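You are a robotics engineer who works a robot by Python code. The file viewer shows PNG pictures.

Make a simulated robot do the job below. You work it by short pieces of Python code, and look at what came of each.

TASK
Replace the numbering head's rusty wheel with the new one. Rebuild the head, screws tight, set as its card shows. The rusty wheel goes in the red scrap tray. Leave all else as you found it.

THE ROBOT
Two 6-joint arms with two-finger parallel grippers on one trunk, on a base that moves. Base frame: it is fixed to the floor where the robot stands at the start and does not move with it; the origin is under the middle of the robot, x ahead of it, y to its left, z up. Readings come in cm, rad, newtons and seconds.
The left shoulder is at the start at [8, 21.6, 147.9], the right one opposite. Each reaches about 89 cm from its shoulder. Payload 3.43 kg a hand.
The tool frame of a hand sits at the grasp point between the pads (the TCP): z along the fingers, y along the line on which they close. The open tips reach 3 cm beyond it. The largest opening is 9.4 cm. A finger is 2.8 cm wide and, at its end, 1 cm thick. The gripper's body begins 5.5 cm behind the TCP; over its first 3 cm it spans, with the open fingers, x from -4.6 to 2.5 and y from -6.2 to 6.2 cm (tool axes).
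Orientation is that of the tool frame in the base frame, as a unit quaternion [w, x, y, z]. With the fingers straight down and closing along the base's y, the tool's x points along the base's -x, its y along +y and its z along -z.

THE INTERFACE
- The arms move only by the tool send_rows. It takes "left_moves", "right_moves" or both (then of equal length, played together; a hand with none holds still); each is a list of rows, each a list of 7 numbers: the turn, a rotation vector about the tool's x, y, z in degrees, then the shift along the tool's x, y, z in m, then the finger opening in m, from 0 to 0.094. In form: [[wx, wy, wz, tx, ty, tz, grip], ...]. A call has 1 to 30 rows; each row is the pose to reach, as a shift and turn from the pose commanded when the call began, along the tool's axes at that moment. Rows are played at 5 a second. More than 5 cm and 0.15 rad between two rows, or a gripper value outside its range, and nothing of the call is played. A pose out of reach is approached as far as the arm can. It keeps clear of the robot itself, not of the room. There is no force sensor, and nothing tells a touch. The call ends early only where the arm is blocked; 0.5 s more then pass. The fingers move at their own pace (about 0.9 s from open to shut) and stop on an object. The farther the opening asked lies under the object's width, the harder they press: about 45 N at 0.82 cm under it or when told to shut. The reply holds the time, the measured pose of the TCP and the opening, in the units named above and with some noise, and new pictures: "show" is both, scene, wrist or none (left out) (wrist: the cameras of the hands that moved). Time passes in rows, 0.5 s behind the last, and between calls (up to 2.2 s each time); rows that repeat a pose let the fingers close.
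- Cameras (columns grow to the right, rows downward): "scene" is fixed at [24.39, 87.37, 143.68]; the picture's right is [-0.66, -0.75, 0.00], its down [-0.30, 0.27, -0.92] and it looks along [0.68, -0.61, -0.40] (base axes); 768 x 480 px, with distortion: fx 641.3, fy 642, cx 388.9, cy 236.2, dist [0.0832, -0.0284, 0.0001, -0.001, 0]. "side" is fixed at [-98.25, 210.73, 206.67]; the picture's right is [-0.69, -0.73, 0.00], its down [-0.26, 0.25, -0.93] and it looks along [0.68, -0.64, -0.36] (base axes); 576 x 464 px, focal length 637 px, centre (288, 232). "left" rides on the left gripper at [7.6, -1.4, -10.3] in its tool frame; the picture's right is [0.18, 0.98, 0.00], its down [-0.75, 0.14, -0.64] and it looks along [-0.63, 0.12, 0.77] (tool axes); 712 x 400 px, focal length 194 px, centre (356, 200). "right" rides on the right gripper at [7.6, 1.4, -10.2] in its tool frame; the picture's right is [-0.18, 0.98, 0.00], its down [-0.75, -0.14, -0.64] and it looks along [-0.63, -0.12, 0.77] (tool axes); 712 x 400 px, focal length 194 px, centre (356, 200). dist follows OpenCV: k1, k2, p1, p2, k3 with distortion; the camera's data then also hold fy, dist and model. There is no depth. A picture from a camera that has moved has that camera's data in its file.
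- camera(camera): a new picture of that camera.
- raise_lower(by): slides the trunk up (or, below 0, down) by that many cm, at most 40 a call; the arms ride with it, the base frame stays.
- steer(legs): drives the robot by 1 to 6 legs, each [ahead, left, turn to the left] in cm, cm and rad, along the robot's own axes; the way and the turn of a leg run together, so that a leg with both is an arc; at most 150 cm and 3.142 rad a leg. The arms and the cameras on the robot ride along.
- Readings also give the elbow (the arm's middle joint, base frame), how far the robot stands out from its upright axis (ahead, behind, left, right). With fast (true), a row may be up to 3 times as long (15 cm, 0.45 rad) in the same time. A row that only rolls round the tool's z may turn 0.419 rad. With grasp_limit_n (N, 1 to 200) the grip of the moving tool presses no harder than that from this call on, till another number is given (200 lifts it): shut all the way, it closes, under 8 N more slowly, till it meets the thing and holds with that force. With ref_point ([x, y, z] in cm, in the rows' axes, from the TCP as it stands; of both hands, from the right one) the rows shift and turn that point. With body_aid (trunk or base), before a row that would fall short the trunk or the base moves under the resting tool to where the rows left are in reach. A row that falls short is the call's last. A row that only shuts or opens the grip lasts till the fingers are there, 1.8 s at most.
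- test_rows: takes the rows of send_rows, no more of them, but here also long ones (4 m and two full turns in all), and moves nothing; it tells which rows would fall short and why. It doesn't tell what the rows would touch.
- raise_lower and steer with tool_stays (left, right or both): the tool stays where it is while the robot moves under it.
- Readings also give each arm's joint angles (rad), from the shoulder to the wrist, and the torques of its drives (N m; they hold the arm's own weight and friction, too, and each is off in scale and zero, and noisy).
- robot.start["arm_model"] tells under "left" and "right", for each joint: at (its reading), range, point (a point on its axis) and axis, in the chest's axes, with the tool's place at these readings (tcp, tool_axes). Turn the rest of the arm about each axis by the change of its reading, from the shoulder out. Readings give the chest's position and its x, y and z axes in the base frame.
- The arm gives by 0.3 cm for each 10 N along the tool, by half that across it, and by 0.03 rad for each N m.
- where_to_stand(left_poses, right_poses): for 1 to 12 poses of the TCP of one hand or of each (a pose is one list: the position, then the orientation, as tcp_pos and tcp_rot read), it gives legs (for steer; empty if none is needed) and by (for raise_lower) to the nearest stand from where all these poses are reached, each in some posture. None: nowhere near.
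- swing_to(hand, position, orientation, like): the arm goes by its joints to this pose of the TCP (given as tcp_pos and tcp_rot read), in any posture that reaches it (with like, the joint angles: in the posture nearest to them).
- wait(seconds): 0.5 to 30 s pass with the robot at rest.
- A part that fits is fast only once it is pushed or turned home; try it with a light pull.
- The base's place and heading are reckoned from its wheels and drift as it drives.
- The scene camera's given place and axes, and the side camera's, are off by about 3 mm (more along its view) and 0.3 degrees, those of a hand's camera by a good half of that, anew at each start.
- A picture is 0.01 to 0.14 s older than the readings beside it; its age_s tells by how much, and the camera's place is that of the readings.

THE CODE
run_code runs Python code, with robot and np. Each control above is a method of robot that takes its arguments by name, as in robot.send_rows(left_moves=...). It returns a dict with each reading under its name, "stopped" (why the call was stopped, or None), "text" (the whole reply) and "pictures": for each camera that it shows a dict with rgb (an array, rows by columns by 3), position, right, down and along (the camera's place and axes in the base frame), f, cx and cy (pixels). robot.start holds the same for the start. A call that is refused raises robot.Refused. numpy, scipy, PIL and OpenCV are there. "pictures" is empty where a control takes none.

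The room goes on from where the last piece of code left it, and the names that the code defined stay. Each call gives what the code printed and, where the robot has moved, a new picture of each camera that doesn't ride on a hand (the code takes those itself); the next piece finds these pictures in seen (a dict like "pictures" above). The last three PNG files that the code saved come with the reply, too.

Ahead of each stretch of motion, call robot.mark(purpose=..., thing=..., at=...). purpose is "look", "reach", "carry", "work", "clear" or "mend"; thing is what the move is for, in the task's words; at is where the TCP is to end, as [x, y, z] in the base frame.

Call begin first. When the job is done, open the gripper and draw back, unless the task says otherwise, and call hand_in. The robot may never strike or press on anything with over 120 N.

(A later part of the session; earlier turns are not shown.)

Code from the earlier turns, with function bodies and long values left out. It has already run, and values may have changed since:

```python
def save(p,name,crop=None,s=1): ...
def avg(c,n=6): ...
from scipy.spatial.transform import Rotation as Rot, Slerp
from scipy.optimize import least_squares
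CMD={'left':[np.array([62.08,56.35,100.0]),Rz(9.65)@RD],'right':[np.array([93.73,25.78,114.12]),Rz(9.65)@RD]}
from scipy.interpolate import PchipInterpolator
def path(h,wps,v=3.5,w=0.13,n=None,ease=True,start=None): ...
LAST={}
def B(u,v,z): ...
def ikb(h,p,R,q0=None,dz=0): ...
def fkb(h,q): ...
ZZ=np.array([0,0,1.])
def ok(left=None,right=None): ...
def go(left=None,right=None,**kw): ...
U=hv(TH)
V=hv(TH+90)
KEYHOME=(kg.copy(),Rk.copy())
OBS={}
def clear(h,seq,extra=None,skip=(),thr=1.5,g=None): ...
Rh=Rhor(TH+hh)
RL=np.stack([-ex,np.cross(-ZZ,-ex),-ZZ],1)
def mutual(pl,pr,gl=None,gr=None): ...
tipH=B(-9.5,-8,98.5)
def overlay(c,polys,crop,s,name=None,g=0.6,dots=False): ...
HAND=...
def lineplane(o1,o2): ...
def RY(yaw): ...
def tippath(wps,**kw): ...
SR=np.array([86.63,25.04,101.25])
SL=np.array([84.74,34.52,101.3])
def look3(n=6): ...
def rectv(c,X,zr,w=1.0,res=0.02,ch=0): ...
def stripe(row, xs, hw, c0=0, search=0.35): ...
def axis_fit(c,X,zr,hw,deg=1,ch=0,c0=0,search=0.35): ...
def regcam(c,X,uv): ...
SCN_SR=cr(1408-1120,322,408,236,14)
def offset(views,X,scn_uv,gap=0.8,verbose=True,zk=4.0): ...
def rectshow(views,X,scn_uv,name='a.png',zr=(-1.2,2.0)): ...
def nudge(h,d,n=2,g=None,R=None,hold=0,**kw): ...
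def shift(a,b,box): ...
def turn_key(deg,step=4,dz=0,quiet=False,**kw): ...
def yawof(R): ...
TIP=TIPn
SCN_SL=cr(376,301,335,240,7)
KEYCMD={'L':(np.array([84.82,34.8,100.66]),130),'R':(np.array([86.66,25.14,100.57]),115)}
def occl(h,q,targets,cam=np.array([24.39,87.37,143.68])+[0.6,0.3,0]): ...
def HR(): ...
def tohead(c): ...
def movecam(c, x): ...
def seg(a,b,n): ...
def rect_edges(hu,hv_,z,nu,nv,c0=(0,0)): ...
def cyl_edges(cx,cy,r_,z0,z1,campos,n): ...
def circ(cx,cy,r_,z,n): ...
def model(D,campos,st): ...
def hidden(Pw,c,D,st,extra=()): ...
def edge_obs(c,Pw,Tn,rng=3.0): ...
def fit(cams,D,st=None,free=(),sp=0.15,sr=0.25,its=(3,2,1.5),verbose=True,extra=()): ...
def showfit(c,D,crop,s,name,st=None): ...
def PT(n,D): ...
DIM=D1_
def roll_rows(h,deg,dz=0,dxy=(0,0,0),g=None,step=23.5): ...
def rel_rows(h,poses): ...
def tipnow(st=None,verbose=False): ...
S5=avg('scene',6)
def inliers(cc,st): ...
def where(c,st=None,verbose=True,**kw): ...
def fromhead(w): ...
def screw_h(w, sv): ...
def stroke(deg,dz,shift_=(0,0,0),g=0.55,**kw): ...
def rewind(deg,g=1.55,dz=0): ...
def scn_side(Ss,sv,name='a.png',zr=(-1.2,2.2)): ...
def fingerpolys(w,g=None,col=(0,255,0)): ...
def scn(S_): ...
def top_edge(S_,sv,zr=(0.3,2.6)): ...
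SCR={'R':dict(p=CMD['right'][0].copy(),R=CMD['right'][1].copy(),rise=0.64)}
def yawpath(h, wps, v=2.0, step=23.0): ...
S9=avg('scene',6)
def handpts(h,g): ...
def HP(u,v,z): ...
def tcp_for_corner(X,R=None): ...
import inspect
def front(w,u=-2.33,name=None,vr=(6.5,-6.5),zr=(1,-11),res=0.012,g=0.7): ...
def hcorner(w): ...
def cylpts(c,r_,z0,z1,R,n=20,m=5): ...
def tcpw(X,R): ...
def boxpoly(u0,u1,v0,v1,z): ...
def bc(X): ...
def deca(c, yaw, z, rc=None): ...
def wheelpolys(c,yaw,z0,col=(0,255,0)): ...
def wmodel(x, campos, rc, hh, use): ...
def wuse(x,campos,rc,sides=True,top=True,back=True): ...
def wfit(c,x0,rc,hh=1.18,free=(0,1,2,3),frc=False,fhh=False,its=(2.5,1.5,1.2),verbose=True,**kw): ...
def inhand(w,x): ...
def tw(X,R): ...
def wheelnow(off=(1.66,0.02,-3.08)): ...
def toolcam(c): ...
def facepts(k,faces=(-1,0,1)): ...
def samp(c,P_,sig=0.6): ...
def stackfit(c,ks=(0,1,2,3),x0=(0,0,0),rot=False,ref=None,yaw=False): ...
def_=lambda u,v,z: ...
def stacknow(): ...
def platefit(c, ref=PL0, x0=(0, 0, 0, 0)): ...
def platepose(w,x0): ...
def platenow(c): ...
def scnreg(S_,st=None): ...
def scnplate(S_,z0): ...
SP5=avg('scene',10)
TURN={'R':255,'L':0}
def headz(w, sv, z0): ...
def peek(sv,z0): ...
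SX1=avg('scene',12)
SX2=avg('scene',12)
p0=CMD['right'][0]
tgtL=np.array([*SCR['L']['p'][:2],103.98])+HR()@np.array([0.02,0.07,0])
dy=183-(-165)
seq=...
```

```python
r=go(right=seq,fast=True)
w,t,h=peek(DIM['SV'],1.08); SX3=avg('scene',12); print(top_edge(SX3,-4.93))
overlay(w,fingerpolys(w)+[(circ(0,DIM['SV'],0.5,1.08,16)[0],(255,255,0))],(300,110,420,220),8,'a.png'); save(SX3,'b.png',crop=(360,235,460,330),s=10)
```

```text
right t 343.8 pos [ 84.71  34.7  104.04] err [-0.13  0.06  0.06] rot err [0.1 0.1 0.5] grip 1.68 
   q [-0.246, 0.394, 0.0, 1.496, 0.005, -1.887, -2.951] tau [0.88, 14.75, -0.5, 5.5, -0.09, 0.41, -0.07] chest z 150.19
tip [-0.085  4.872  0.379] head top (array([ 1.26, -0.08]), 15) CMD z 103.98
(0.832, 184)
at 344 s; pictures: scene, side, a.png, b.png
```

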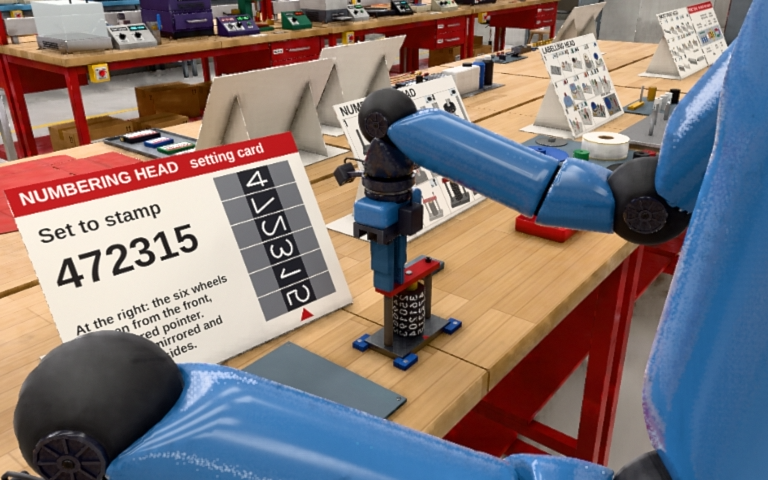

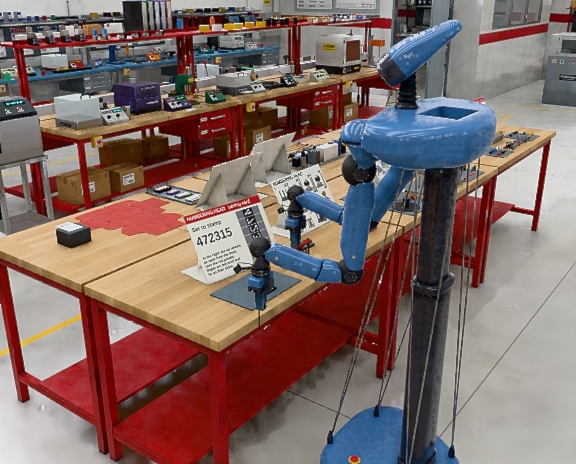

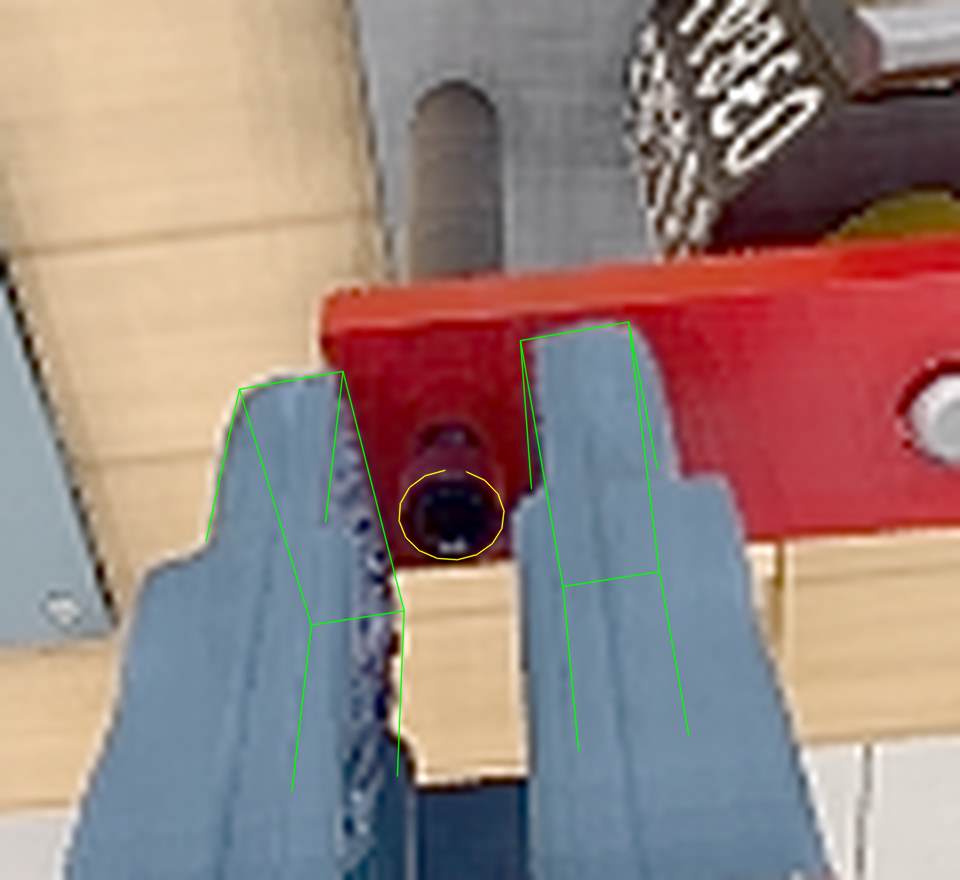

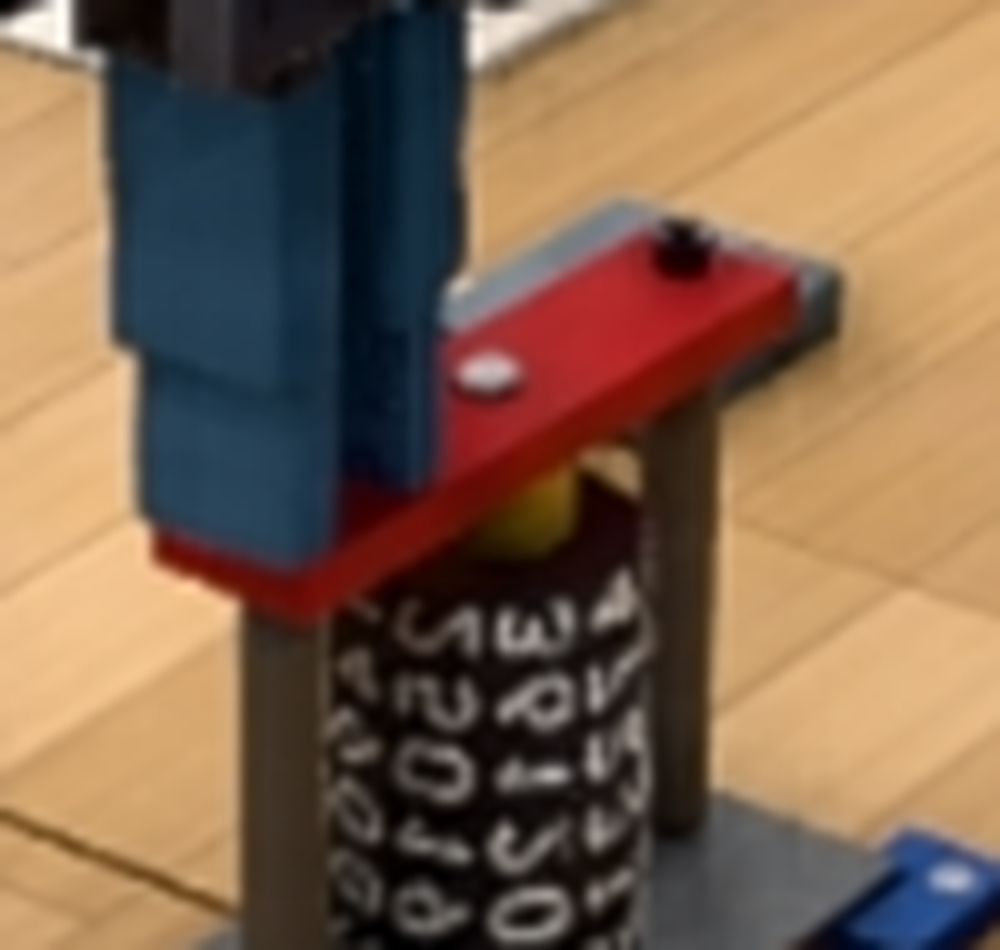

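```python
robot.mark(purpose="work",thing="left screw",at=[float(x) for x in CMD['right'][0]])
r=stroke(-336,-0.18,shift_=(0.06,0.04,0)); TURN['L']+=336
rewind(336,dz=0.08); w,t,h=peek(DIM['SV'],1.0)
r=stroke(-336,-0.16); TURN['L']+=336
rewind(336,dz=0.09); w,t,h=peek(DIM['SV'],0.9)
r=stroke(-336,-0.16); TURN['L']+=336
rewind(277,dz=0.10)
SX4=avg('scene',12); print(top_edge(SX4,4.93), TURN); w,t,h=peek(DIM['SV'],0.8)
scn_side([SP5,SX4],4.93,'a.png')
```

```text
stroke t 347.7 z 103.96 grip 0.84 q7 2.923 tau [-0.33, 16.3, -0.44, 5.56, 0.06, 0.71, 0.04] roll err -0.0
tip [-0.102  4.917  0.356] head top (array([ 1.24 , -0.075]), 12) CMD z 103.88
stroke t 355.9 z 103.87 grip 0.86 q7 2.922 tau [0.3, 13.09, -0.19, 4.77, -0.23, 0.24, -0.05] roll err 0.1
tip [0.01  4.959 0.227] head top (array([ 0.898, -0.03 ]), 10) CMD z 103.81
stroke t 363.7 z 103.83 grip 0.87 q7 2.925 tau [-1.03, 13.34, -0.95, 4.56, -0.01, -0.28, 0.05] roll err -0.0
(1.115, 216) {'R': 1505, 'L': 1008}
tip [-0.039  4.545  0.131] head top (array([0.603, 0.047]), 10) CMD z 103.75
at 367 s; pictures: scene, side, a.png
```

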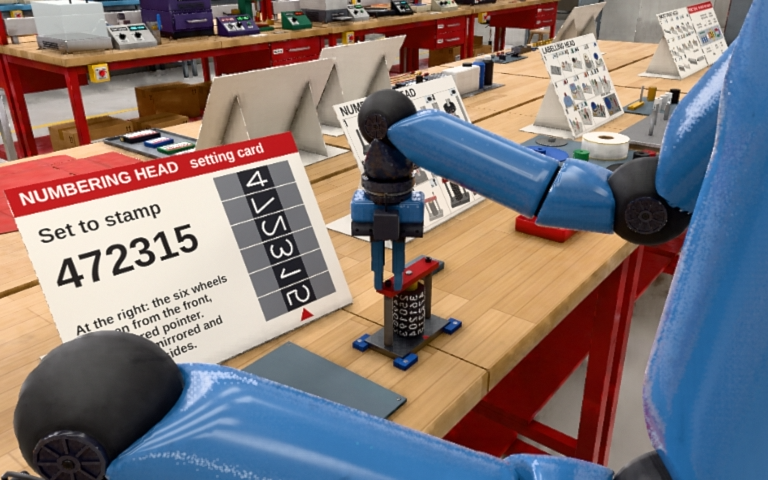

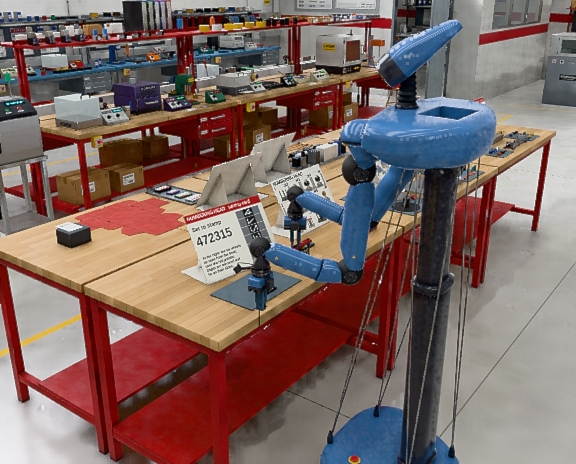

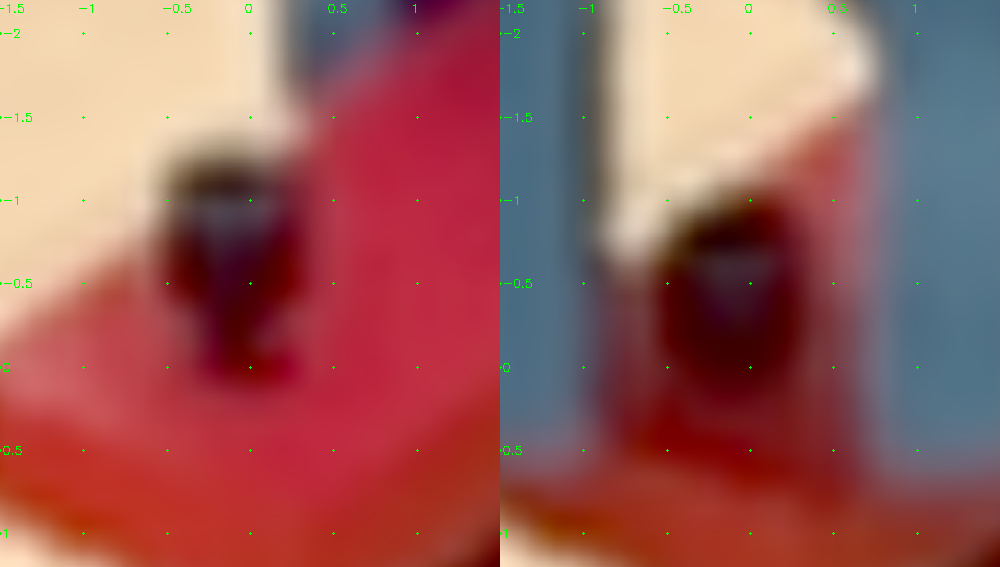

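```python
r=stroke(-277,-0.13); TURN['L']+=277
rewind(336,dz=0.10); w,t,h=peek(DIM['SV'],0.7)
r=stroke(-336,-0.12); TURN['L']+=336
print(TURN)
print(SR,SL,SCN_SR,SCN_SL,TIP,KEYCMD,HAND,tipH,Rh,RL,KEYHOME)
```

```text
stroke t 370.7 z 103.85 grip 0.9 q7 2.927 tau [0.02, 13.1, -0.03, 3.85, 0.28, 0.83, 0.05] roll err -0.1
tip [3.000e-03 4.952e+00 2.380e-01] head top (array([0.691, 0.029]), 14) CMD z 103.72
stroke t 378.5 z 103.85 grip 0.89 q7 2.923 tau [-0.76, 12.79, -0.49, 4.7, 0.12, 0.11, 0.15] roll err -0.0
{'R': 1505, 'L': 1621}
[ 86.63  25.04 101.25] [ 84.74  34.52 101.3 ] (428.07142857142856, 258.5) (388.2142857142857, 282.5) [ 0.82  0.12 10.7 ] {'L': (array([ 84.82,  34.8 , 100.66]), 130), 'R': (array([ 86.66,  25.14, 100.57]), 115)} {'L': [array([ 79.49480256,  21.38627426, 109.32      ]), array([[-5.62093884e-01, -8.27073435e-01,  1.39369774e-20],
       [-8.27073435e-01,  5.62093884e-01,  3.54540456e-21],
       [-1.07661997e-20, -9.53405355e-21, -1.00000000e+00]])], 'R': [array([ 75.88336406,  20.60636545, 100.09      ]), array([[ 2.62376926e-17, -7.32381971e-02,  9.97314477e-01],
       [ 1.17961196e-16, -9.97314477e-01, -7.32381971e-02],
       [ 1.00000000e+00,  1.17961196e-16, -2.92734587e-17]])], 'Lm': (array([ 79.22,  21.35, 109.47]), array([[-0.56583227, -0.82446127, -0.00987199],
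       [-0.82450925,  0.56584627,  0.00158136],
       [ 0.00428226,  0.00903433, -0.99995002]])), 'Rm': (array([ 76.18,  20.79, 100.3 ]), array([[ 4.33680869e-19, -7.62678344e-02,  9.97087367e-01],
       [ 0.00000000e+00, -9.97087367e-01, -7.62678344e-02],
       [ 1.00000000e+00,  0.00000000e+00,  4.33680869e-19]]))} [78.12732163 20.44157951 98.5       ] [[ 0.         -0.0732382   0.99731448]
 [ 0.         -0.99731448 -0.0732382 ]
 [ 1.          0.          0.        ]] [[-0.56208152 -0.82705524 -0.        ]
 [-0.82705524  0.56208152 -0.        ]
 [-0.          0.         -1.        ]] (array([96.36232727, 17.84171155, 93.97846097]), array([[ 1.87381315e-01, -8.50685713e-01,  4.91143625e-01],
       [-9.82287251e-01, -1.62276979e-01,  9.36906573e-02],
       [-1.33324137e-17, -5.00000000e-01, -8.66025404e-01]]))
at 378 s; pictures: scene, side
```

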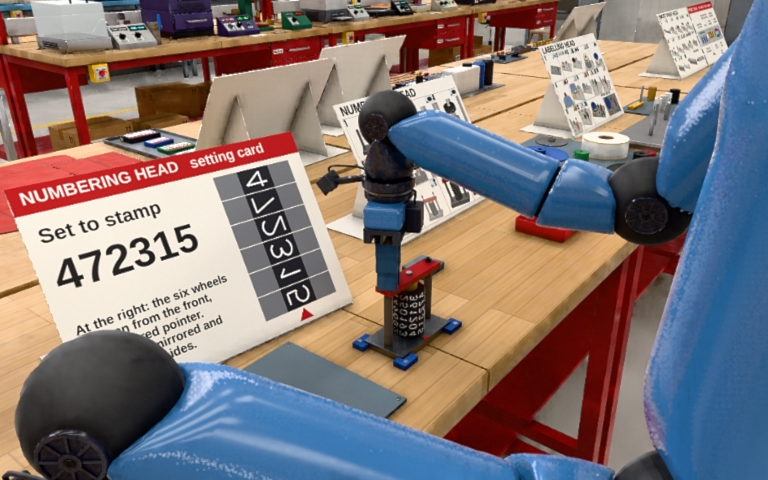

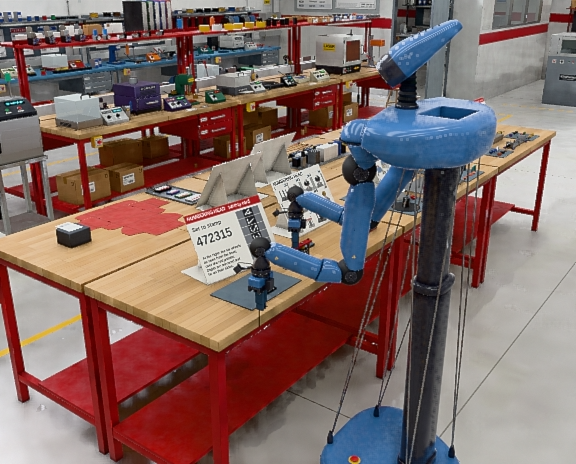

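```python
def desc(c):
    R=c['R']; return '%s tcp %s z-axis %s x-axis %s grip %s'%(c['hand'],bc(c['tcp']),(HR().T@R[:,2]).round(2),(HR().T@R[:,0]).round(2),c.get('grip'))
for k,v in list(globals().items()):
    vs=v if isinstance(v,(tuple,list)) and len(v)<=3 else [v]
    for i,x in enumerate(vs):
        if isinstance(x,dict) and 'hand' in x and 'tcp' in x and x['tcp'][2]>50 and not k.startswith(('cS','cM','cN','cP','cR','cT','PL')): print(k,i,desc(x))
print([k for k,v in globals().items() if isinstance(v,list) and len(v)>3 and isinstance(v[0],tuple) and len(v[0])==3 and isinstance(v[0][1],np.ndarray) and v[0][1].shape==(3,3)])
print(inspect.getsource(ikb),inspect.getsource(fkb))
print(robot.start['arm_model']['left'])
```

```text
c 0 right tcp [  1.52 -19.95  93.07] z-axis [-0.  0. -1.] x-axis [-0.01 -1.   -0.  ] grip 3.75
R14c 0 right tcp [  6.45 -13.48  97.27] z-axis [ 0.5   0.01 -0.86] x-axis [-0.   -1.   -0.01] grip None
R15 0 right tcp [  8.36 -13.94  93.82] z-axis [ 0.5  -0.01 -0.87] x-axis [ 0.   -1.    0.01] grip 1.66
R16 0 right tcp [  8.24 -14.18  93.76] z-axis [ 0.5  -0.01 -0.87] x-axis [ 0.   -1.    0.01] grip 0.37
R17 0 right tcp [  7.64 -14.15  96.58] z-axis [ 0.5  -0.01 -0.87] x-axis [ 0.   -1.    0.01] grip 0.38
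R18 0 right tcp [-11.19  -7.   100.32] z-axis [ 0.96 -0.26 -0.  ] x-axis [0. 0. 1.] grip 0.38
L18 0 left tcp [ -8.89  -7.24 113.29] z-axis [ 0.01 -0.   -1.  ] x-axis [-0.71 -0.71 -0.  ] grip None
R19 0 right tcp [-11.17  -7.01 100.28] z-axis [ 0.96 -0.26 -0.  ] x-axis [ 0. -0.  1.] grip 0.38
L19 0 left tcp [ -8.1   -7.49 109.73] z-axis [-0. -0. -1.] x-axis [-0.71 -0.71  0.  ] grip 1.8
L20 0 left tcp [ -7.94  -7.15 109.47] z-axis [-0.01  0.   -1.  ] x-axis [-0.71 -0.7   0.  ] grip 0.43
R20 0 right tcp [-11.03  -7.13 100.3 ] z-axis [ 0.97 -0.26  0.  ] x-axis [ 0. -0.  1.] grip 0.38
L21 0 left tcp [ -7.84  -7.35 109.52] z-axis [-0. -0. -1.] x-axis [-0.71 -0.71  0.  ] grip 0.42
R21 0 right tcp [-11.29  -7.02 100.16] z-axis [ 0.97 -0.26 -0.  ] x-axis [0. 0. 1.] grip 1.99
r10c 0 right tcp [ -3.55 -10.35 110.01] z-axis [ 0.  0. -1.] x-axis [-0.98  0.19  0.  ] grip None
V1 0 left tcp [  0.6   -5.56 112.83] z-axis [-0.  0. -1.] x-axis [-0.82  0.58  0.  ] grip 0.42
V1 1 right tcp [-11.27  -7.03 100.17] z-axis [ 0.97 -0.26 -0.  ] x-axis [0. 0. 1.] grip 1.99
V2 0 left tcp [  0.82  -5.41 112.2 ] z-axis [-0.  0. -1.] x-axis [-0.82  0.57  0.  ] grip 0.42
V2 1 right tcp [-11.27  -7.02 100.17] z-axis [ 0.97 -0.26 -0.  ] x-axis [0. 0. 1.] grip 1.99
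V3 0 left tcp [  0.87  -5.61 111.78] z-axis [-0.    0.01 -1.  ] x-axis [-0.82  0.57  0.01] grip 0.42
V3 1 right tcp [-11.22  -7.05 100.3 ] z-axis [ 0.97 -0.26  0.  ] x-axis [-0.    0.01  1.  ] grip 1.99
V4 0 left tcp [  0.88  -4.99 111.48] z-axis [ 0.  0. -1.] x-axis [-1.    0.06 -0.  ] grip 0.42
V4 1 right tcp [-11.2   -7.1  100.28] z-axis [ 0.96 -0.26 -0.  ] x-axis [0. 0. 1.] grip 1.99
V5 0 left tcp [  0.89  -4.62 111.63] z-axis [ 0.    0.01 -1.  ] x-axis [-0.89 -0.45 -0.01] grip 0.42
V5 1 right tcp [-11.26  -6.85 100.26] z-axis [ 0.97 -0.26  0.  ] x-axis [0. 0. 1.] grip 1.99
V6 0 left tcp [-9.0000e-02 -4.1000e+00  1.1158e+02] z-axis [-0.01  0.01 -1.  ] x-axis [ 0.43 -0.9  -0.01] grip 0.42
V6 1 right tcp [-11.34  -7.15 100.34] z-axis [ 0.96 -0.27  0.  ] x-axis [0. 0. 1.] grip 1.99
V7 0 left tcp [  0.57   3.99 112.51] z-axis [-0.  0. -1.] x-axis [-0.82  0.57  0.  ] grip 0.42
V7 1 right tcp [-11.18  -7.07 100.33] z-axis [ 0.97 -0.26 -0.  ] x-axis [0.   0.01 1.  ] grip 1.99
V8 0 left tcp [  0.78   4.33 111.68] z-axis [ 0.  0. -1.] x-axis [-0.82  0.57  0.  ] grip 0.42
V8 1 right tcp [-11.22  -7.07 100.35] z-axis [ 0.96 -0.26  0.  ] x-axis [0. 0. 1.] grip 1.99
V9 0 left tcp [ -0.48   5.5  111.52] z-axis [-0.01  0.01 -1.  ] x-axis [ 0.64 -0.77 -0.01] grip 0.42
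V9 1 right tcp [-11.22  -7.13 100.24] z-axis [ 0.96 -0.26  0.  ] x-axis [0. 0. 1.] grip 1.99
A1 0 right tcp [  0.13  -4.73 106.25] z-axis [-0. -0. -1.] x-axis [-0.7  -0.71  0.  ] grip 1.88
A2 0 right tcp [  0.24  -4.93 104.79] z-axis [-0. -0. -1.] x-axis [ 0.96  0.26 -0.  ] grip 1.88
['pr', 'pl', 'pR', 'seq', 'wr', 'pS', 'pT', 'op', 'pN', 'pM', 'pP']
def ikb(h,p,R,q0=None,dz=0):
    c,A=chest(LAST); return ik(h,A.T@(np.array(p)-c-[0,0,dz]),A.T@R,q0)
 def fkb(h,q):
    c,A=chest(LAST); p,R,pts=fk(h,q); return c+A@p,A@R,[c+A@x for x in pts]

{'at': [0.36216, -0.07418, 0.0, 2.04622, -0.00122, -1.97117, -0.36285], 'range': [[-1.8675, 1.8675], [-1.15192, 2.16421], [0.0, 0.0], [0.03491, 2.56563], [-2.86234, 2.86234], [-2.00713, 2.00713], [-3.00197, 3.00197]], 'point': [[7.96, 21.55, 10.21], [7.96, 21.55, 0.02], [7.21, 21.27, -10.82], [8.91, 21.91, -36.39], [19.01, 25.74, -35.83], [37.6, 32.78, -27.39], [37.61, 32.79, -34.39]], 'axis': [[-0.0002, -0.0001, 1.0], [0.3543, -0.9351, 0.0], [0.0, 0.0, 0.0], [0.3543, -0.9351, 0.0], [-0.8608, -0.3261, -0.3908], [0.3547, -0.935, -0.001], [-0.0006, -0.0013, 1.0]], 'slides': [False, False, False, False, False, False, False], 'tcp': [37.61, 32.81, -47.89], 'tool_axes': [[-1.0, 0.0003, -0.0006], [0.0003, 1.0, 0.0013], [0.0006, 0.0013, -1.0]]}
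at 378 s; pictures: none, as the robot has not moved
```

```python
q0=np.array(LAST['right_joint angles']); print(q0)
pH,RH=HAND['R']
print(ikb('right',pH,RH,q0), ikb('right',pH,RH,q0*[1,1,1,1,1,1,-1]))
qL=np.array(LAST['left_joint angles']); print(qL, yawof(CMD['left'][1]))
for yaw in (130,90,45,0,-35,-90,-130):
    R_=RY(yaw); print(yaw,ikb('left',KEYCMD['L'][0]+1.2*ZZ-R_@TIP,R_,np.r_[qL[:6],np.radians(yaw+35)]), ikb('left',KEYCMD['R'][0]+1.2*ZZ-R_@TIP,R_,np.r_[qL[:6],np.radians(yaw+35)]))
```

```text
[-2.500e-01  3.940e-01  0.000e+00  1.485e+00 -2.000e-03 -1.880e+00
  2.923e+00]
(array([-0.325, -0.411,  0.   ,  1.597,  1.064,  0.696,  2.197]), 0.0) (array([-0.325, -0.411,  0.   ,  1.597, -2.077, -0.696, -0.945]), 0.0)
[ 0.651 -0.051  0.     2.025  0.003 -1.972  2.601] -173.31404440468205
130 (array([-0.573,  0.663,  0.   ,  1.315,  0.   , -1.978,  2.834]), 0.0) (array([-0.708,  0.861,  0.   ,  0.939,  0.   , -1.8  ,  2.969]), 0.0)
90 (array([-0.566,  0.675,  0.   ,  1.293,  0.   , -1.968,  2.129]), 0.0) (array([-0.701,  0.876,  0.   ,  0.91 ,  0.   , -1.786,  2.264]), 0.0)
45 (array([-0.566,  0.695,  0.   ,  1.257,  0.   , -1.952,  1.343]), 0.0) (array([-0.7  ,  0.904,  0.   ,  0.855,  0.   , -1.759,  1.477]), 0.0)
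0 (array([-0.574,  0.709,  0.   ,  1.23 ,  0.   , -1.939,  0.565]), 0.0) (array([-0.706,  0.929,  0.   ,  0.806,  0.   , -1.735,  0.697]), 0.0)
-35 (array([-0.582,  0.711,  0.   ,  1.227,  0.   , -1.938, -0.037]), 0.0) (array([-0.713,  0.935,  0.   ,  0.794,  0.   , -1.729,  0.094]), 0.0)
-90 (array([-0.593,  0.696,  0.   ,  1.254,  0.   , -1.95 , -0.986]), 0.0) (array([-0.724,  0.916,  0.   ,  0.832,  0.   , -1.748, -0.855]), 0.0)
-130 (array([-0.594,  0.679,  0.   ,  1.286,  0.   , -1.965, -1.683]), 0.0) (array([-0.726,  0.89 ,  0.   ,  0.882,  0.   , -1.772, -1.551]), 0.0)
at 378 s; pictures: none, as the robot has not moved
```

```python
p0,R0=CMD['right']; OBS['scrL']=('cyl',(0,4.93),0.5,100.7,101.4)
p1=p0+2.6*ZZ-1.0*U; p2=p0+3.0*ZZ-5*U-1*V
q1,_=ikb('right',p2,R0,q0); qH,_=ikb('right',pH,RH,q0)
a=path('right',[(p0+1.2*ZZ,R0,1.7,0.8),(p1,R0,1.8,1.8),(p2,R0,2.0,2.5)],start=(p0,R0,1.7),ease=False)
e1=p2-fkb('right',q1)[0]
ss=np.linspace(0,1,23)[1:]; ss=ss+0.0; ss=np.r_[ss[:-1],0.985,1.0]
b=[]
for s in ss:
    p,R,_=fkb('right',q1+(qH-q1)*s); b.append((p,R,2.0))
b[-1]=(pH,RH,2.0)
prr=[(p0,R0,1.7)]+a+b
for i,(p,R,g) in enumerate(prr): print(i,bc(p),'tip',bc(p+3*R[:,2]),'%.3f'%(Rot.from_matrix(prr[i-1][1].T@R).magnitude() if i else 0))
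clear('right',prr,thr=2); print(ok(None,prr))
```

```text
0 [  0.13   4.9  103.6 ] tip [  0.13   4.9  100.6 ] 0.000
1 [  0.13   4.9  104.14] tip [  0.13   4.9  101.14] 0.000
2 [9.0000e-02 4.9000e+00 1.0499e+02] tip [9.0000e-02 4.9000e+00 1.0199e+02] 0.000
3 [ -0.89   4.9  106.21] tip [ -0.89   4.9  103.21] 0.000
4 [ -2.5    4.59 106.49] tip [ -2.5    4.59 103.49] 0.000
5 [ -4.87   3.9  106.6 ] tip [ -4.87   3.9  103.6 ] 0.000
6 [ -4.07   5.25 104.92] tip [ -3.82   5.47 101.94] 0.123
7 [ -3.46   6.61 103.7 ] tip [ -3.     7.03 100.77] 0.108
8 [ -2.95   7.96 102.7 ] tip [-2.3   8.59 99.84] 0.105
9 [ -2.53   9.25 101.9 ] tip [-1.69 10.08 99.14] 0.103
10 [ -2.19  10.43 101.31] tip [-1.18 11.46 98.68] 0.100
11 [ -1.93  11.47 100.91] tip [-0.74 12.67 98.44] 0.098
12 [ -1.74  12.32 100.68] tip [-0.37 13.67 98.38] 0.096
13 [ -1.61  12.94 100.6 ] tip [-7.000e-02  1.441e+01  9.848e+01] 0.094
14 [ -1.53  13.31 100.63] tip [ 0.18 14.86 98.72] 0.093
15 [ -1.5   13.39 100.75] tip [ 0.38 14.99 99.05] 0.092
16 [ -1.54  13.18 100.93] tip [ 0.51 14.78 99.44] 0.091
17 [ -1.65  12.65 101.13] tip [ 0.56 14.21 99.85] 0.091
18 [ -1.84  11.8  101.33] tip [  0.53  13.29 100.25] 0.092
19 [ -2.14  10.65 101.49] tip [  0.38  12.01 100.6 ] 0.093
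20 [ -2.57   9.19 101.59] tip [9.0000e-02 1.0380e+01 1.0088e+02] 0.094
21 [ -3.14   7.44 101.62] tip [ -0.37   8.44 101.07] 0.096
22 [ -3.9    5.44 101.56] tip [ -1.03   6.2  101.15] 0.099
23 [ -4.87   3.21 101.42] tip [ -1.93   3.69 101.12] 0.101
24 [ -6.08   0.78 101.19] tip [ -3.09   0.97 100.99] 0.104
25 [ -7.54  -1.8  100.88] tip [ -4.55  -1.92 100.76] 0.108
26 [ -9.29  -4.49 100.51] tip [ -6.33  -4.94 100.46] 0.111
27 [-10.63  -6.33 100.24] tip [ -7.71  -7.   100.23] 0.077
28 [-11.36  -7.25 100.09] tip [ -8.46  -8.03 100.09] 0.038
clearance right {('fing', 'postL'): (0.22, 22), ('fing', 'shaft'): (1.84, 23), ('fing', 'stack'): (1.17, 23), ('fing', 'spacer'): (1.15, 23), ('fing', 'scrL'): (0.15, 22), ('fing', 'plate'): (-0.34, 22), ('body', 'scrL'): (1.53, 14), ('body', 'plate'): (1.15, 14)}
TEST: right hand would fall short: row 6 (row 6: joint 5 at its end (1 is at the shoulder); short by 1.3 cm and 0.0 rad; another posture of the arm reaches the last pose; with body_aid the robot looks for a place from which the rows are in reach)
False
at 378 s; pictures: scene, side
```

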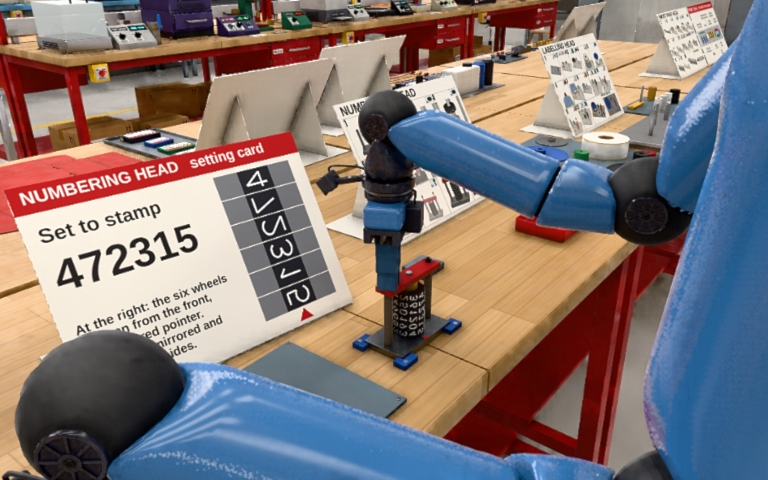

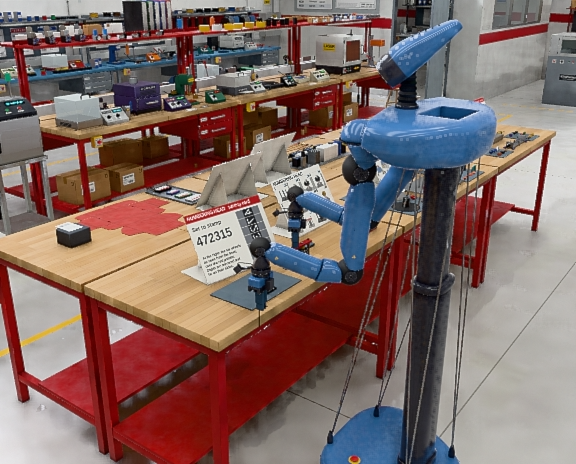

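```python
def wristpath(h,Ps,Qw,qstart):
    out=[]; q=np.array(qstart,float); qs=[]
    for P_,qw in zip(Ps,Qw):
        q[4:]=qw
        def f(x):
            y=q.copy(); y[[0,1,3]]=x; return fkb(h,y)[0]-P_
        q[[0,1,3]]=least_squares(f,q[[0,1,3]]).x; p,R,_=fkb(h,q); out.append((P_,R)); qs.append(q.copy())
    return out,np.array(qs)
N=22; s=np.linspace(0,1,N+1)[1:]; s=np.r_[s[:-1],1-0.35/N,1]
pl0=p0+1.3*ZZ
Pi=PchipInterpolator([0,0.1,0.3,0.65,1],np.array([pl0,B(-2,4.6,105.8),B(-9,2.5,105),B(-13,-3,102),pH]))
qs0,_=ikb('right',pl0,R0,q0)
Qw=[np.array([qH[4]*x**1.3,qs0[5]+(qH[5]-qs0[5])*x,qs0[6]+(qH[6]-qs0[6])*x**1.3]) for x in s]
o,qs=wristpath('right',Pi(s),Qw,qs0)
prr=[(p0,R0,1.7),(p0+0.5*ZZ,R0,1.7),(pl0,R0,1.7)]+[(p,R,2.0) for p,R in o]; prr[-1]=(pH,RH,2.0)
for i,(p,R,g) in enumerate(prr): print(i,bc(p),'tip',bc(p+3*R[:,2]),'%.3f'%(Rot.from_matrix(prr[i-1][1].T@R).magnitude() if i else 0), qs[i-3].round(2) if i>2 else '')
clear('right',prr,thr=2); print(ok(None,prr))
```

```text
0 [  0.13   4.9  103.6 ] tip [  0.13   4.9  100.6 ] 0.000 
1 [  0.13   4.9  104.1 ] tip [  0.13   4.9  101.1 ] 0.000 
2 [  0.13   4.9  104.9 ] tip [  0.13   4.9  101.9 ] 0.000 
3 [ -0.73   4.81 105.47] tip [ -0.19   5.01 102.52] 0.190 [-0.24  0.28  0.    1.7   0.02 -1.79  2.91]
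4 [ -1.77   4.64 105.79] tip [ -0.85   5.01 102.96] 0.147 [-0.23  0.17  0.    1.83  0.05 -1.67  2.89]
5 [ -3.14   4.38 105.76] tip [ -1.94   4.91 103.06] 0.119 [-0.22  0.07  0.    1.93  0.08 -1.55  2.87]
6 [ -4.96   3.98 105.61] tip [ -3.52   4.64 103.06] 0.102 [-0.2  -0.03  0.    2.01  0.12 -1.44  2.84]
7 [ -6.83   3.47 105.4 ] tip [ -5.21   4.25 103.  ] 0.088 [-0.18 -0.13  0.    2.07  0.16 -1.32  2.82]
8 [ -8.38   2.88 105.15] tip [ -6.6    3.74 102.9 ] 0.079 [-0.16 -0.22  0.    2.11  0.2  -1.2   2.79]
9 [ -9.31   2.24 104.9 ] tip [ -7.37   3.15 102.8 ] 0.077 [-0.13 -0.29  0.    2.13  0.24 -1.08  2.76]
10 [-10.05   1.54 104.58] tip [ -7.96   2.48 102.63] 0.075 [-0.11 -0.34  0.    2.13  0.29 -0.96  2.73]
11 [-10.74   0.8  104.19] tip [ -8.52   1.74 102.4 ] 0.073 [-0.08 -0.4   0.    2.12  0.33 -0.84  2.7 ]
12 [-1.1370e+01  5.0000e-02  1.0376e+02] tip [ -9.02   0.96 102.12] 0.073 [-0.06 -0.44  0.    2.1   0.38 -0.72  2.66]
13 [-11.92  -0.71 103.31] tip [ -9.46   0.14 101.83] 0.073 [-0.04 -0.48  0.    2.08  0.43 -0.61  2.63]
14 [-12.38  -1.45 102.87] tip [ -9.81  -0.68 101.54] 0.073 [-0.04 -0.51  0.    2.05  0.48 -0.49  2.59]
15 [-12.73  -2.16 102.46] tip [-10.06  -1.48 101.28] 0.073 [-0.04 -0.53  0.    2.01  0.54 -0.37  2.56]
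16 [-12.96  -2.81 102.09] tip [-10.2   -2.25 101.07] 0.073 [-0.04 -0.54  0.    1.97  0.59 -0.25  2.52]
17 [-13.06  -3.42 101.79] tip [-10.22  -2.98 100.92] 0.072 [-0.06 -0.55  0.    1.93  0.65 -0.13  2.48]
18 [-13.08  -4.02 101.5 ] tip [-10.19  -3.71 100.78] 0.071 [-0.09 -0.55  0.    1.89  0.7  -0.01  2.44]
19 [-13.02  -4.6  101.22] tip [-10.08  -4.44 100.65] 0.071 [-0.12 -0.54  0.    1.84  0.76  0.1   2.4 ]
20 [-12.88  -5.17 100.96] tip [ -9.91  -5.17 100.52] 0.071 [-0.16 -0.53  0.    1.79  0.82  0.22  2.36]
21 [-12.64  -5.73 100.72] tip [ -9.66  -5.9  100.4 ] 0.071 [-0.2  -0.51  0.    1.75  0.88  0.34  2.32]
22 [-12.31  -6.26 100.49] tip [ -9.34  -6.62 100.29] 0.073 [-0.24 -0.48  0.    1.7   0.94  0.46  2.28]
23 [-11.89  -6.77 100.28] tip [ -8.94  -7.33 100.19] 0.076 [-0.28 -0.45  0.    1.65  1.    0.58  2.24]
24 [-11.55  -7.09 100.15] tip [ -8.64  -7.79 100.12] 0.052 [-0.31 -0.43  0.    1.61  1.04  0.65  2.21]
25 [-11.36  -7.25 100.09] tip [ -8.46  -8.03 100.09] 0.029 [-0.32 -0.41  0.    1.6   1.06  0.7   2.2 ]
clearance right {('fing', 'postL'): (0.71, 0), ('fing', 'spacer'): (1.55, 0), ('fing', 'scrL'): (0.27, 1), ('fing', 'plate'): (-0.13, 0)}
True
at 378 s; pictures: scene, side
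```

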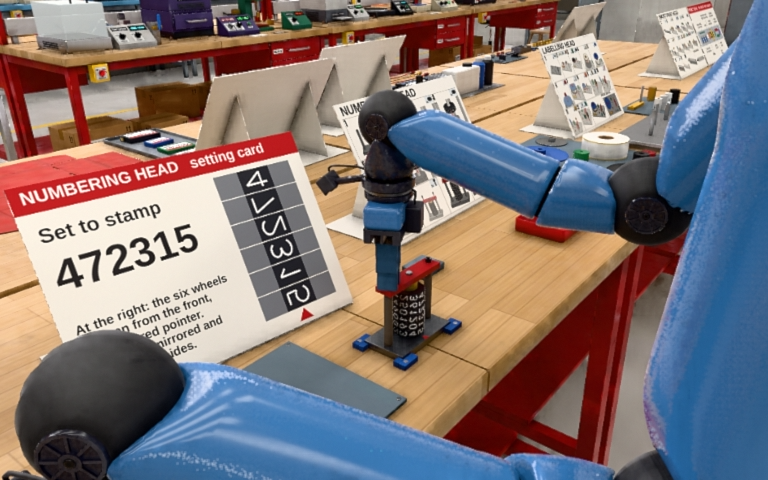

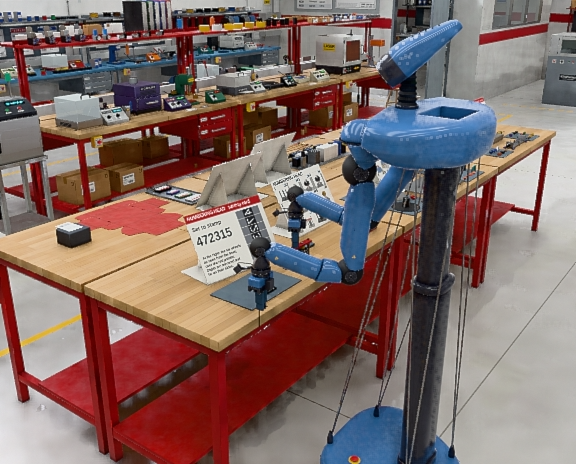

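```python
def resample(seq,w=0.12,v=3.0):
    d=np.array([max(Rot.from_matrix(seq[i][1].T@seq[i+1][1]).magnitude()/w,np.linalg.norm(seq[i+1][0]-seq[i][0])/v) for i in range(len(seq)-1)]); s=np.r_[0,np.cumsum(d)]
    N=int(np.ceil(s[-1]+0.7)); wts=np.ones(N); wts[-1]=0.35; ts=np.clip(np.cumsum(wts)/wts.sum()*s[-1],0,s[-1])
    sl=Slerp(s,Rot.from_matrix(np.array([x[1] for x in seq]))); Pi=PchipInterpolator(s,np.array([x[0] for x in seq]))
    return [(Pi(t),sl(t).as_matrix(),float(np.interp(t,s,[x[2] for x in seq]))) for t in ts]
s=np.linspace(0,1,81)[1:]
Qw=[np.array([qH[4]*x**1.3,qs0[5]+(qH[5]-qs0[5])*x,qs0[6]+(qH[6]-qs0[6])*x**1.3]) for x in s]
o,qs=wristpath('right',Pi(s),Qw,qs0); dense=[(pl0,R0,1.7)]+[(p,R,2.0) for p,R in o]; dense[-1]=(pH,RH,2.0)
prr=[(p0,R0,1.7),(p0+0.5*ZZ,R0,1.7),(pl0,R0,1.7)]+resample(dense,w=0.11,v=2.0)
print(len(prr)); clear('right',prr[3:],thr=1.5); print(ok(None,prr))
tL=KEYCMD['L'][0]+HR()@np.array([0.0,0.04,0]); hovL=tL+1.5*ZZ
pll=tippath([(B(-19,48,97.5),RY(165),None),(B(-9,24,104),RY(105),None),(hovL+1.2*ZZ+2*V-0.8*U,RY(90),None,4.0),(hovL,RY(90),None,1.2)],v=4.4)
KEYPTS=np.array([TIP*[1,1,0]+[0,0,z] for z in np.arange(3,10.71,0.2)])
print(len(pll)); clear('left',pll,extra=KEYPTS,thr=2); print(ok(pll,None))
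delay=len(prr)-len(pll)+3; pll2=[(CMD['left'][0],CMD['left'][1],0.0)]*delay+pll; mutual(pll2,prr); print(delay,len(pll2))
```

```text
22
clearance right {('fing', 'scrL'): (0.95, 0), ('fing', 'plate'): (1.36, 0)}
True
20
clearance left {('load', 'scrL'): (0.86, 19), ('load', 'plate'): (1.53, 19)}
TEST: left hand would fall short: row 2, 3, 4, 5, 6, 7, 8, 9, 10, 11, 12, 13, 14, 15, 16, 17, 18, 19, 20 (row 2: joint 5 at its end (1 is at the shoulder); short by 1.9 cm and 0.07 rad; no clear posture reaches the last pose from here; it does with the base -7.1 cm ahead and -7.1 to the left; with body_aid the robot looks for a place from which the rows are in reach)
False
hand to hand (15.2, 24)
5 25
at 378 s; pictures: scene, side
```

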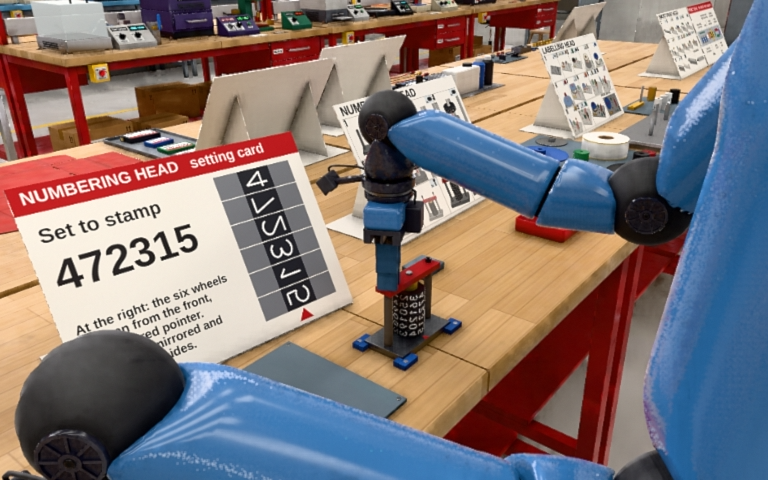

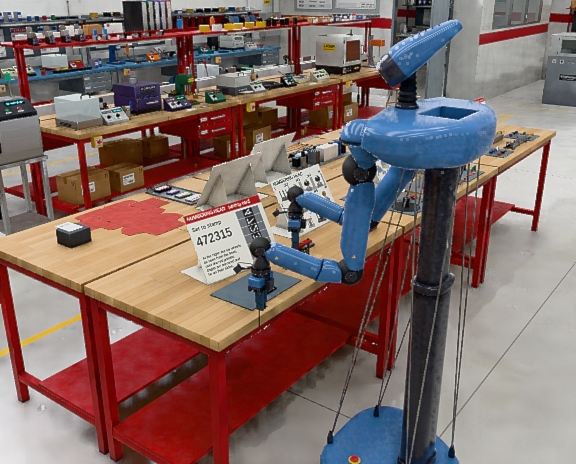

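```python
def wristpath2(h,Ps,Qw,qstart,pt):
    out=[]; q=np.array(qstart,float); qs=[]
    for P_,qw in zip(Ps,Qw):
        q[4:]=qw
        def f(x):
            y=q.copy(); y[[0,1,3]]=x; p,R,_=fkb(h,y); return p+R@pt-P_
        q[[0,1,3]]=least_squares(f,q[[0,1,3]]).x; p,R,_=fkb(h,q); out.append((p,R)); qs.append(q.copy())
    return out,np.array(qs)
pl_,Rl_=CMD['left']; t0=pl_+Rl_@TIP
qa,_=ikb('left',pl_,Rl_,qL); qb,_=ikb('left',hovL-RY(90)@TIP,RY(90),np.r_[qL[:6],2.1]); print(qa,qb)
s=np.linspace(0,1,81)[1:]
Pi=PchipInterpolator([0,0.25,0.6,0.9,1],np.array([t0,B(-18,46,97),B(-8,22,103.5),hovL+1.0*ZZ+1.8*V-0.6*U,hovL]))
Qw=[np.array([0,qa[5]+(qb[5]-qa[5])*x+0.02*np.sin(np.pi*x),qa[6]+(qb[6]-qa[6])*x]) for x in s]
o,qs=wristpath2('left',Pi(s),Qw,qa,TIP); dense=[(pl_,Rl_,0.0)]+[(p,R,0.0) for p,R in o]; dense[-1]=(hovL-RY(90)@TIP,RY(90),0.0)
a=resample(dense[:-10],w=0.12,v=4.0)[:-1]; b=resample([a[-1]]+dense[-10:],w=0.06,v=1.3); pll=[(0.65*pl_+0.35*a[0][0],Slerp([0,1],Rot.from_matrix([Rl_,a[0][1]]))(0.35).as_matrix(),0.0)]+a+b
for p,R,g in pll: print(bc(p+R@TIP),'lean %.1f yaw %.0f'%(np.degrees(np.arccos(-R[2,2])),yawof(R)))
clear('left',pll,extra=KEYPTS,thr=2); print(ok(pll,None))
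delay=max(len(prr)-len(pll)+4,0); pll2=[(pl_,Rl_,0.0)]*delay+pll; mutual(pll2,prr); print(delay,len(pll2)); print(ok(pll2,prr))
```

```text
[ 6.490e-01 -5.400e-02  0.000e+00  2.025e+00  1.000e-03 -1.971e+00
  2.601e+00] [-0.566  0.677  0.     1.299  0.    -1.976  2.128]
[-20.8   54.69  92.14] lean 1.2 yaw -175
[-20.44  53.29  93.23] lean 3.3 yaw -179
[-19.7   50.96  94.64] lean 5.9 yaw 175
[-18.88  48.54  95.87] lean 8.0 yaw 169
[-18.02  46.06  96.97] lean 9.8 yaw 162
[-17.09  43.5   98.01] lean 11.6 yaw 156
[-16.05  40.82  99.01] lean 13.2 yaw 150
[-14.92  38.01 100.  ] lean 14.9 yaw 143
[-13.69  35.03 100.95] lean 16.5 yaw 137
[-12.34  31.83 101.87] lean 18.1 yaw 130
[-10.83  28.34 102.71] lean 19.4 yaw 123
[ -9.2   24.65 103.33] lean 20.2 yaw 117
[ -7.58  21.1  103.5 ] lean 20.0 yaw 112
[ -5.93  17.74 103.48] lean 19.0 yaw 107
[ -4.29  14.52 103.44] lean 17.5 yaw 103
[ -2.7   11.45 103.38] lean 15.1 yaw 99
[ -1.25   8.54 103.27] lean 11.8 yaw 96
[ -0.86   7.68 103.22] lean 10.4 yaw 95
[ -0.51   6.83 103.16] lean 8.8 yaw 94
[ -0.24   6.08 102.95] lean 6.7 yaw 92
[-3.000e-02  5.500e+00  1.026e+02] lean 3.9 yaw 91
[7.0000e-02 5.1400e+00 1.0226e+02] lean 1.0 yaw 90
[8.0000e-02 5.0500e+00 1.0216e+02] lean 0.0 yaw 90
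clearance left {('load', 'scrL'): (0.86, 22), ('load', 'plate'): (1.53, 22)}
TEST: left hand would fall short: row 16, 17, 18, 19, 20, 21, 22, 23 (row 16: the arm would meet the other arm; short by 1.1 cm and 0.017 rad; no clear posture reaches the last pose from here; it does with the base -7.1 cm ahead and -7.1 to the left; with body_aid the robot looks for a place from which the rows are in reach)
False
hand to hand (15.2, 25)
3 26
True
at 378 s; pictures: scene, side
```

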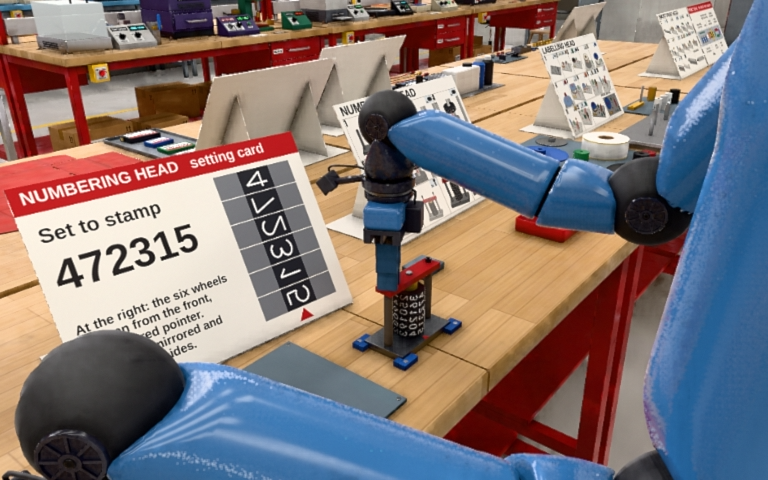

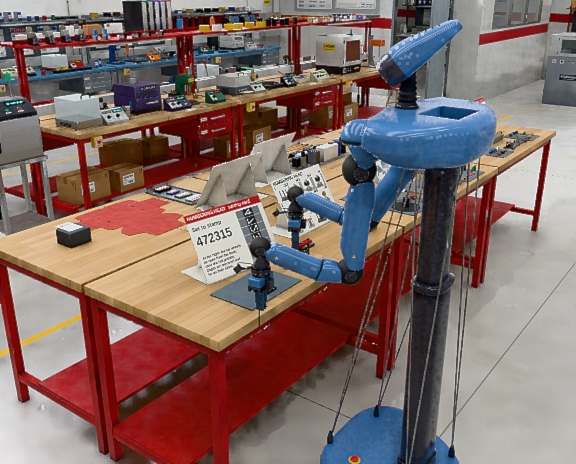

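```python
robot.mark(purpose="carry",thing="hex key to the left screw",at=[float(x) for x in pll2[-1][0]])
r=go(left=pll2,right=prr)
VL=look3(10)
print(top_edge(VL[2],4.93),top_edge(VL[2],-4.93))
save(VL[0],'a.png',crop=(300,60,420,200),s=7); save(VL[1],'b.png',crop=(200,60,460,240),s=5); save(VL[2],'c.png',crop=(360,225,460,320),s=10)
```

```text
left t 384.7 pos [ 84.98  35.49 112.9 ] err [ 0.2  -0.18  0.04] rot err [-0.1 -0.2 -0.2] grip 0.42 
   q [-0.567, 0.684, 0.0, 1.29, 0.002, -1.972, 2.129] tau [0.52, 18.58, -0.16, 6.9, 0.01, -0.16, 0.03] chest z 150.14
right t 384.7 pos [ 75.72  20.4  100.23] err [-0.16 -0.21  0.14] rot err [0.  0.2 0.6] grip 2.0 
   q [-0.314, -0.419, 0.0, 1.607, 1.054, 0.677, 2.204] tau [0.7, 0.52, 0.1, 5.8, -0.82, 0.93, 0.02] chest z 150.14
(0.903, 187) (0.838, 183)
at 385 s; pictures: scene, side, a.png, b.png, c.png
```

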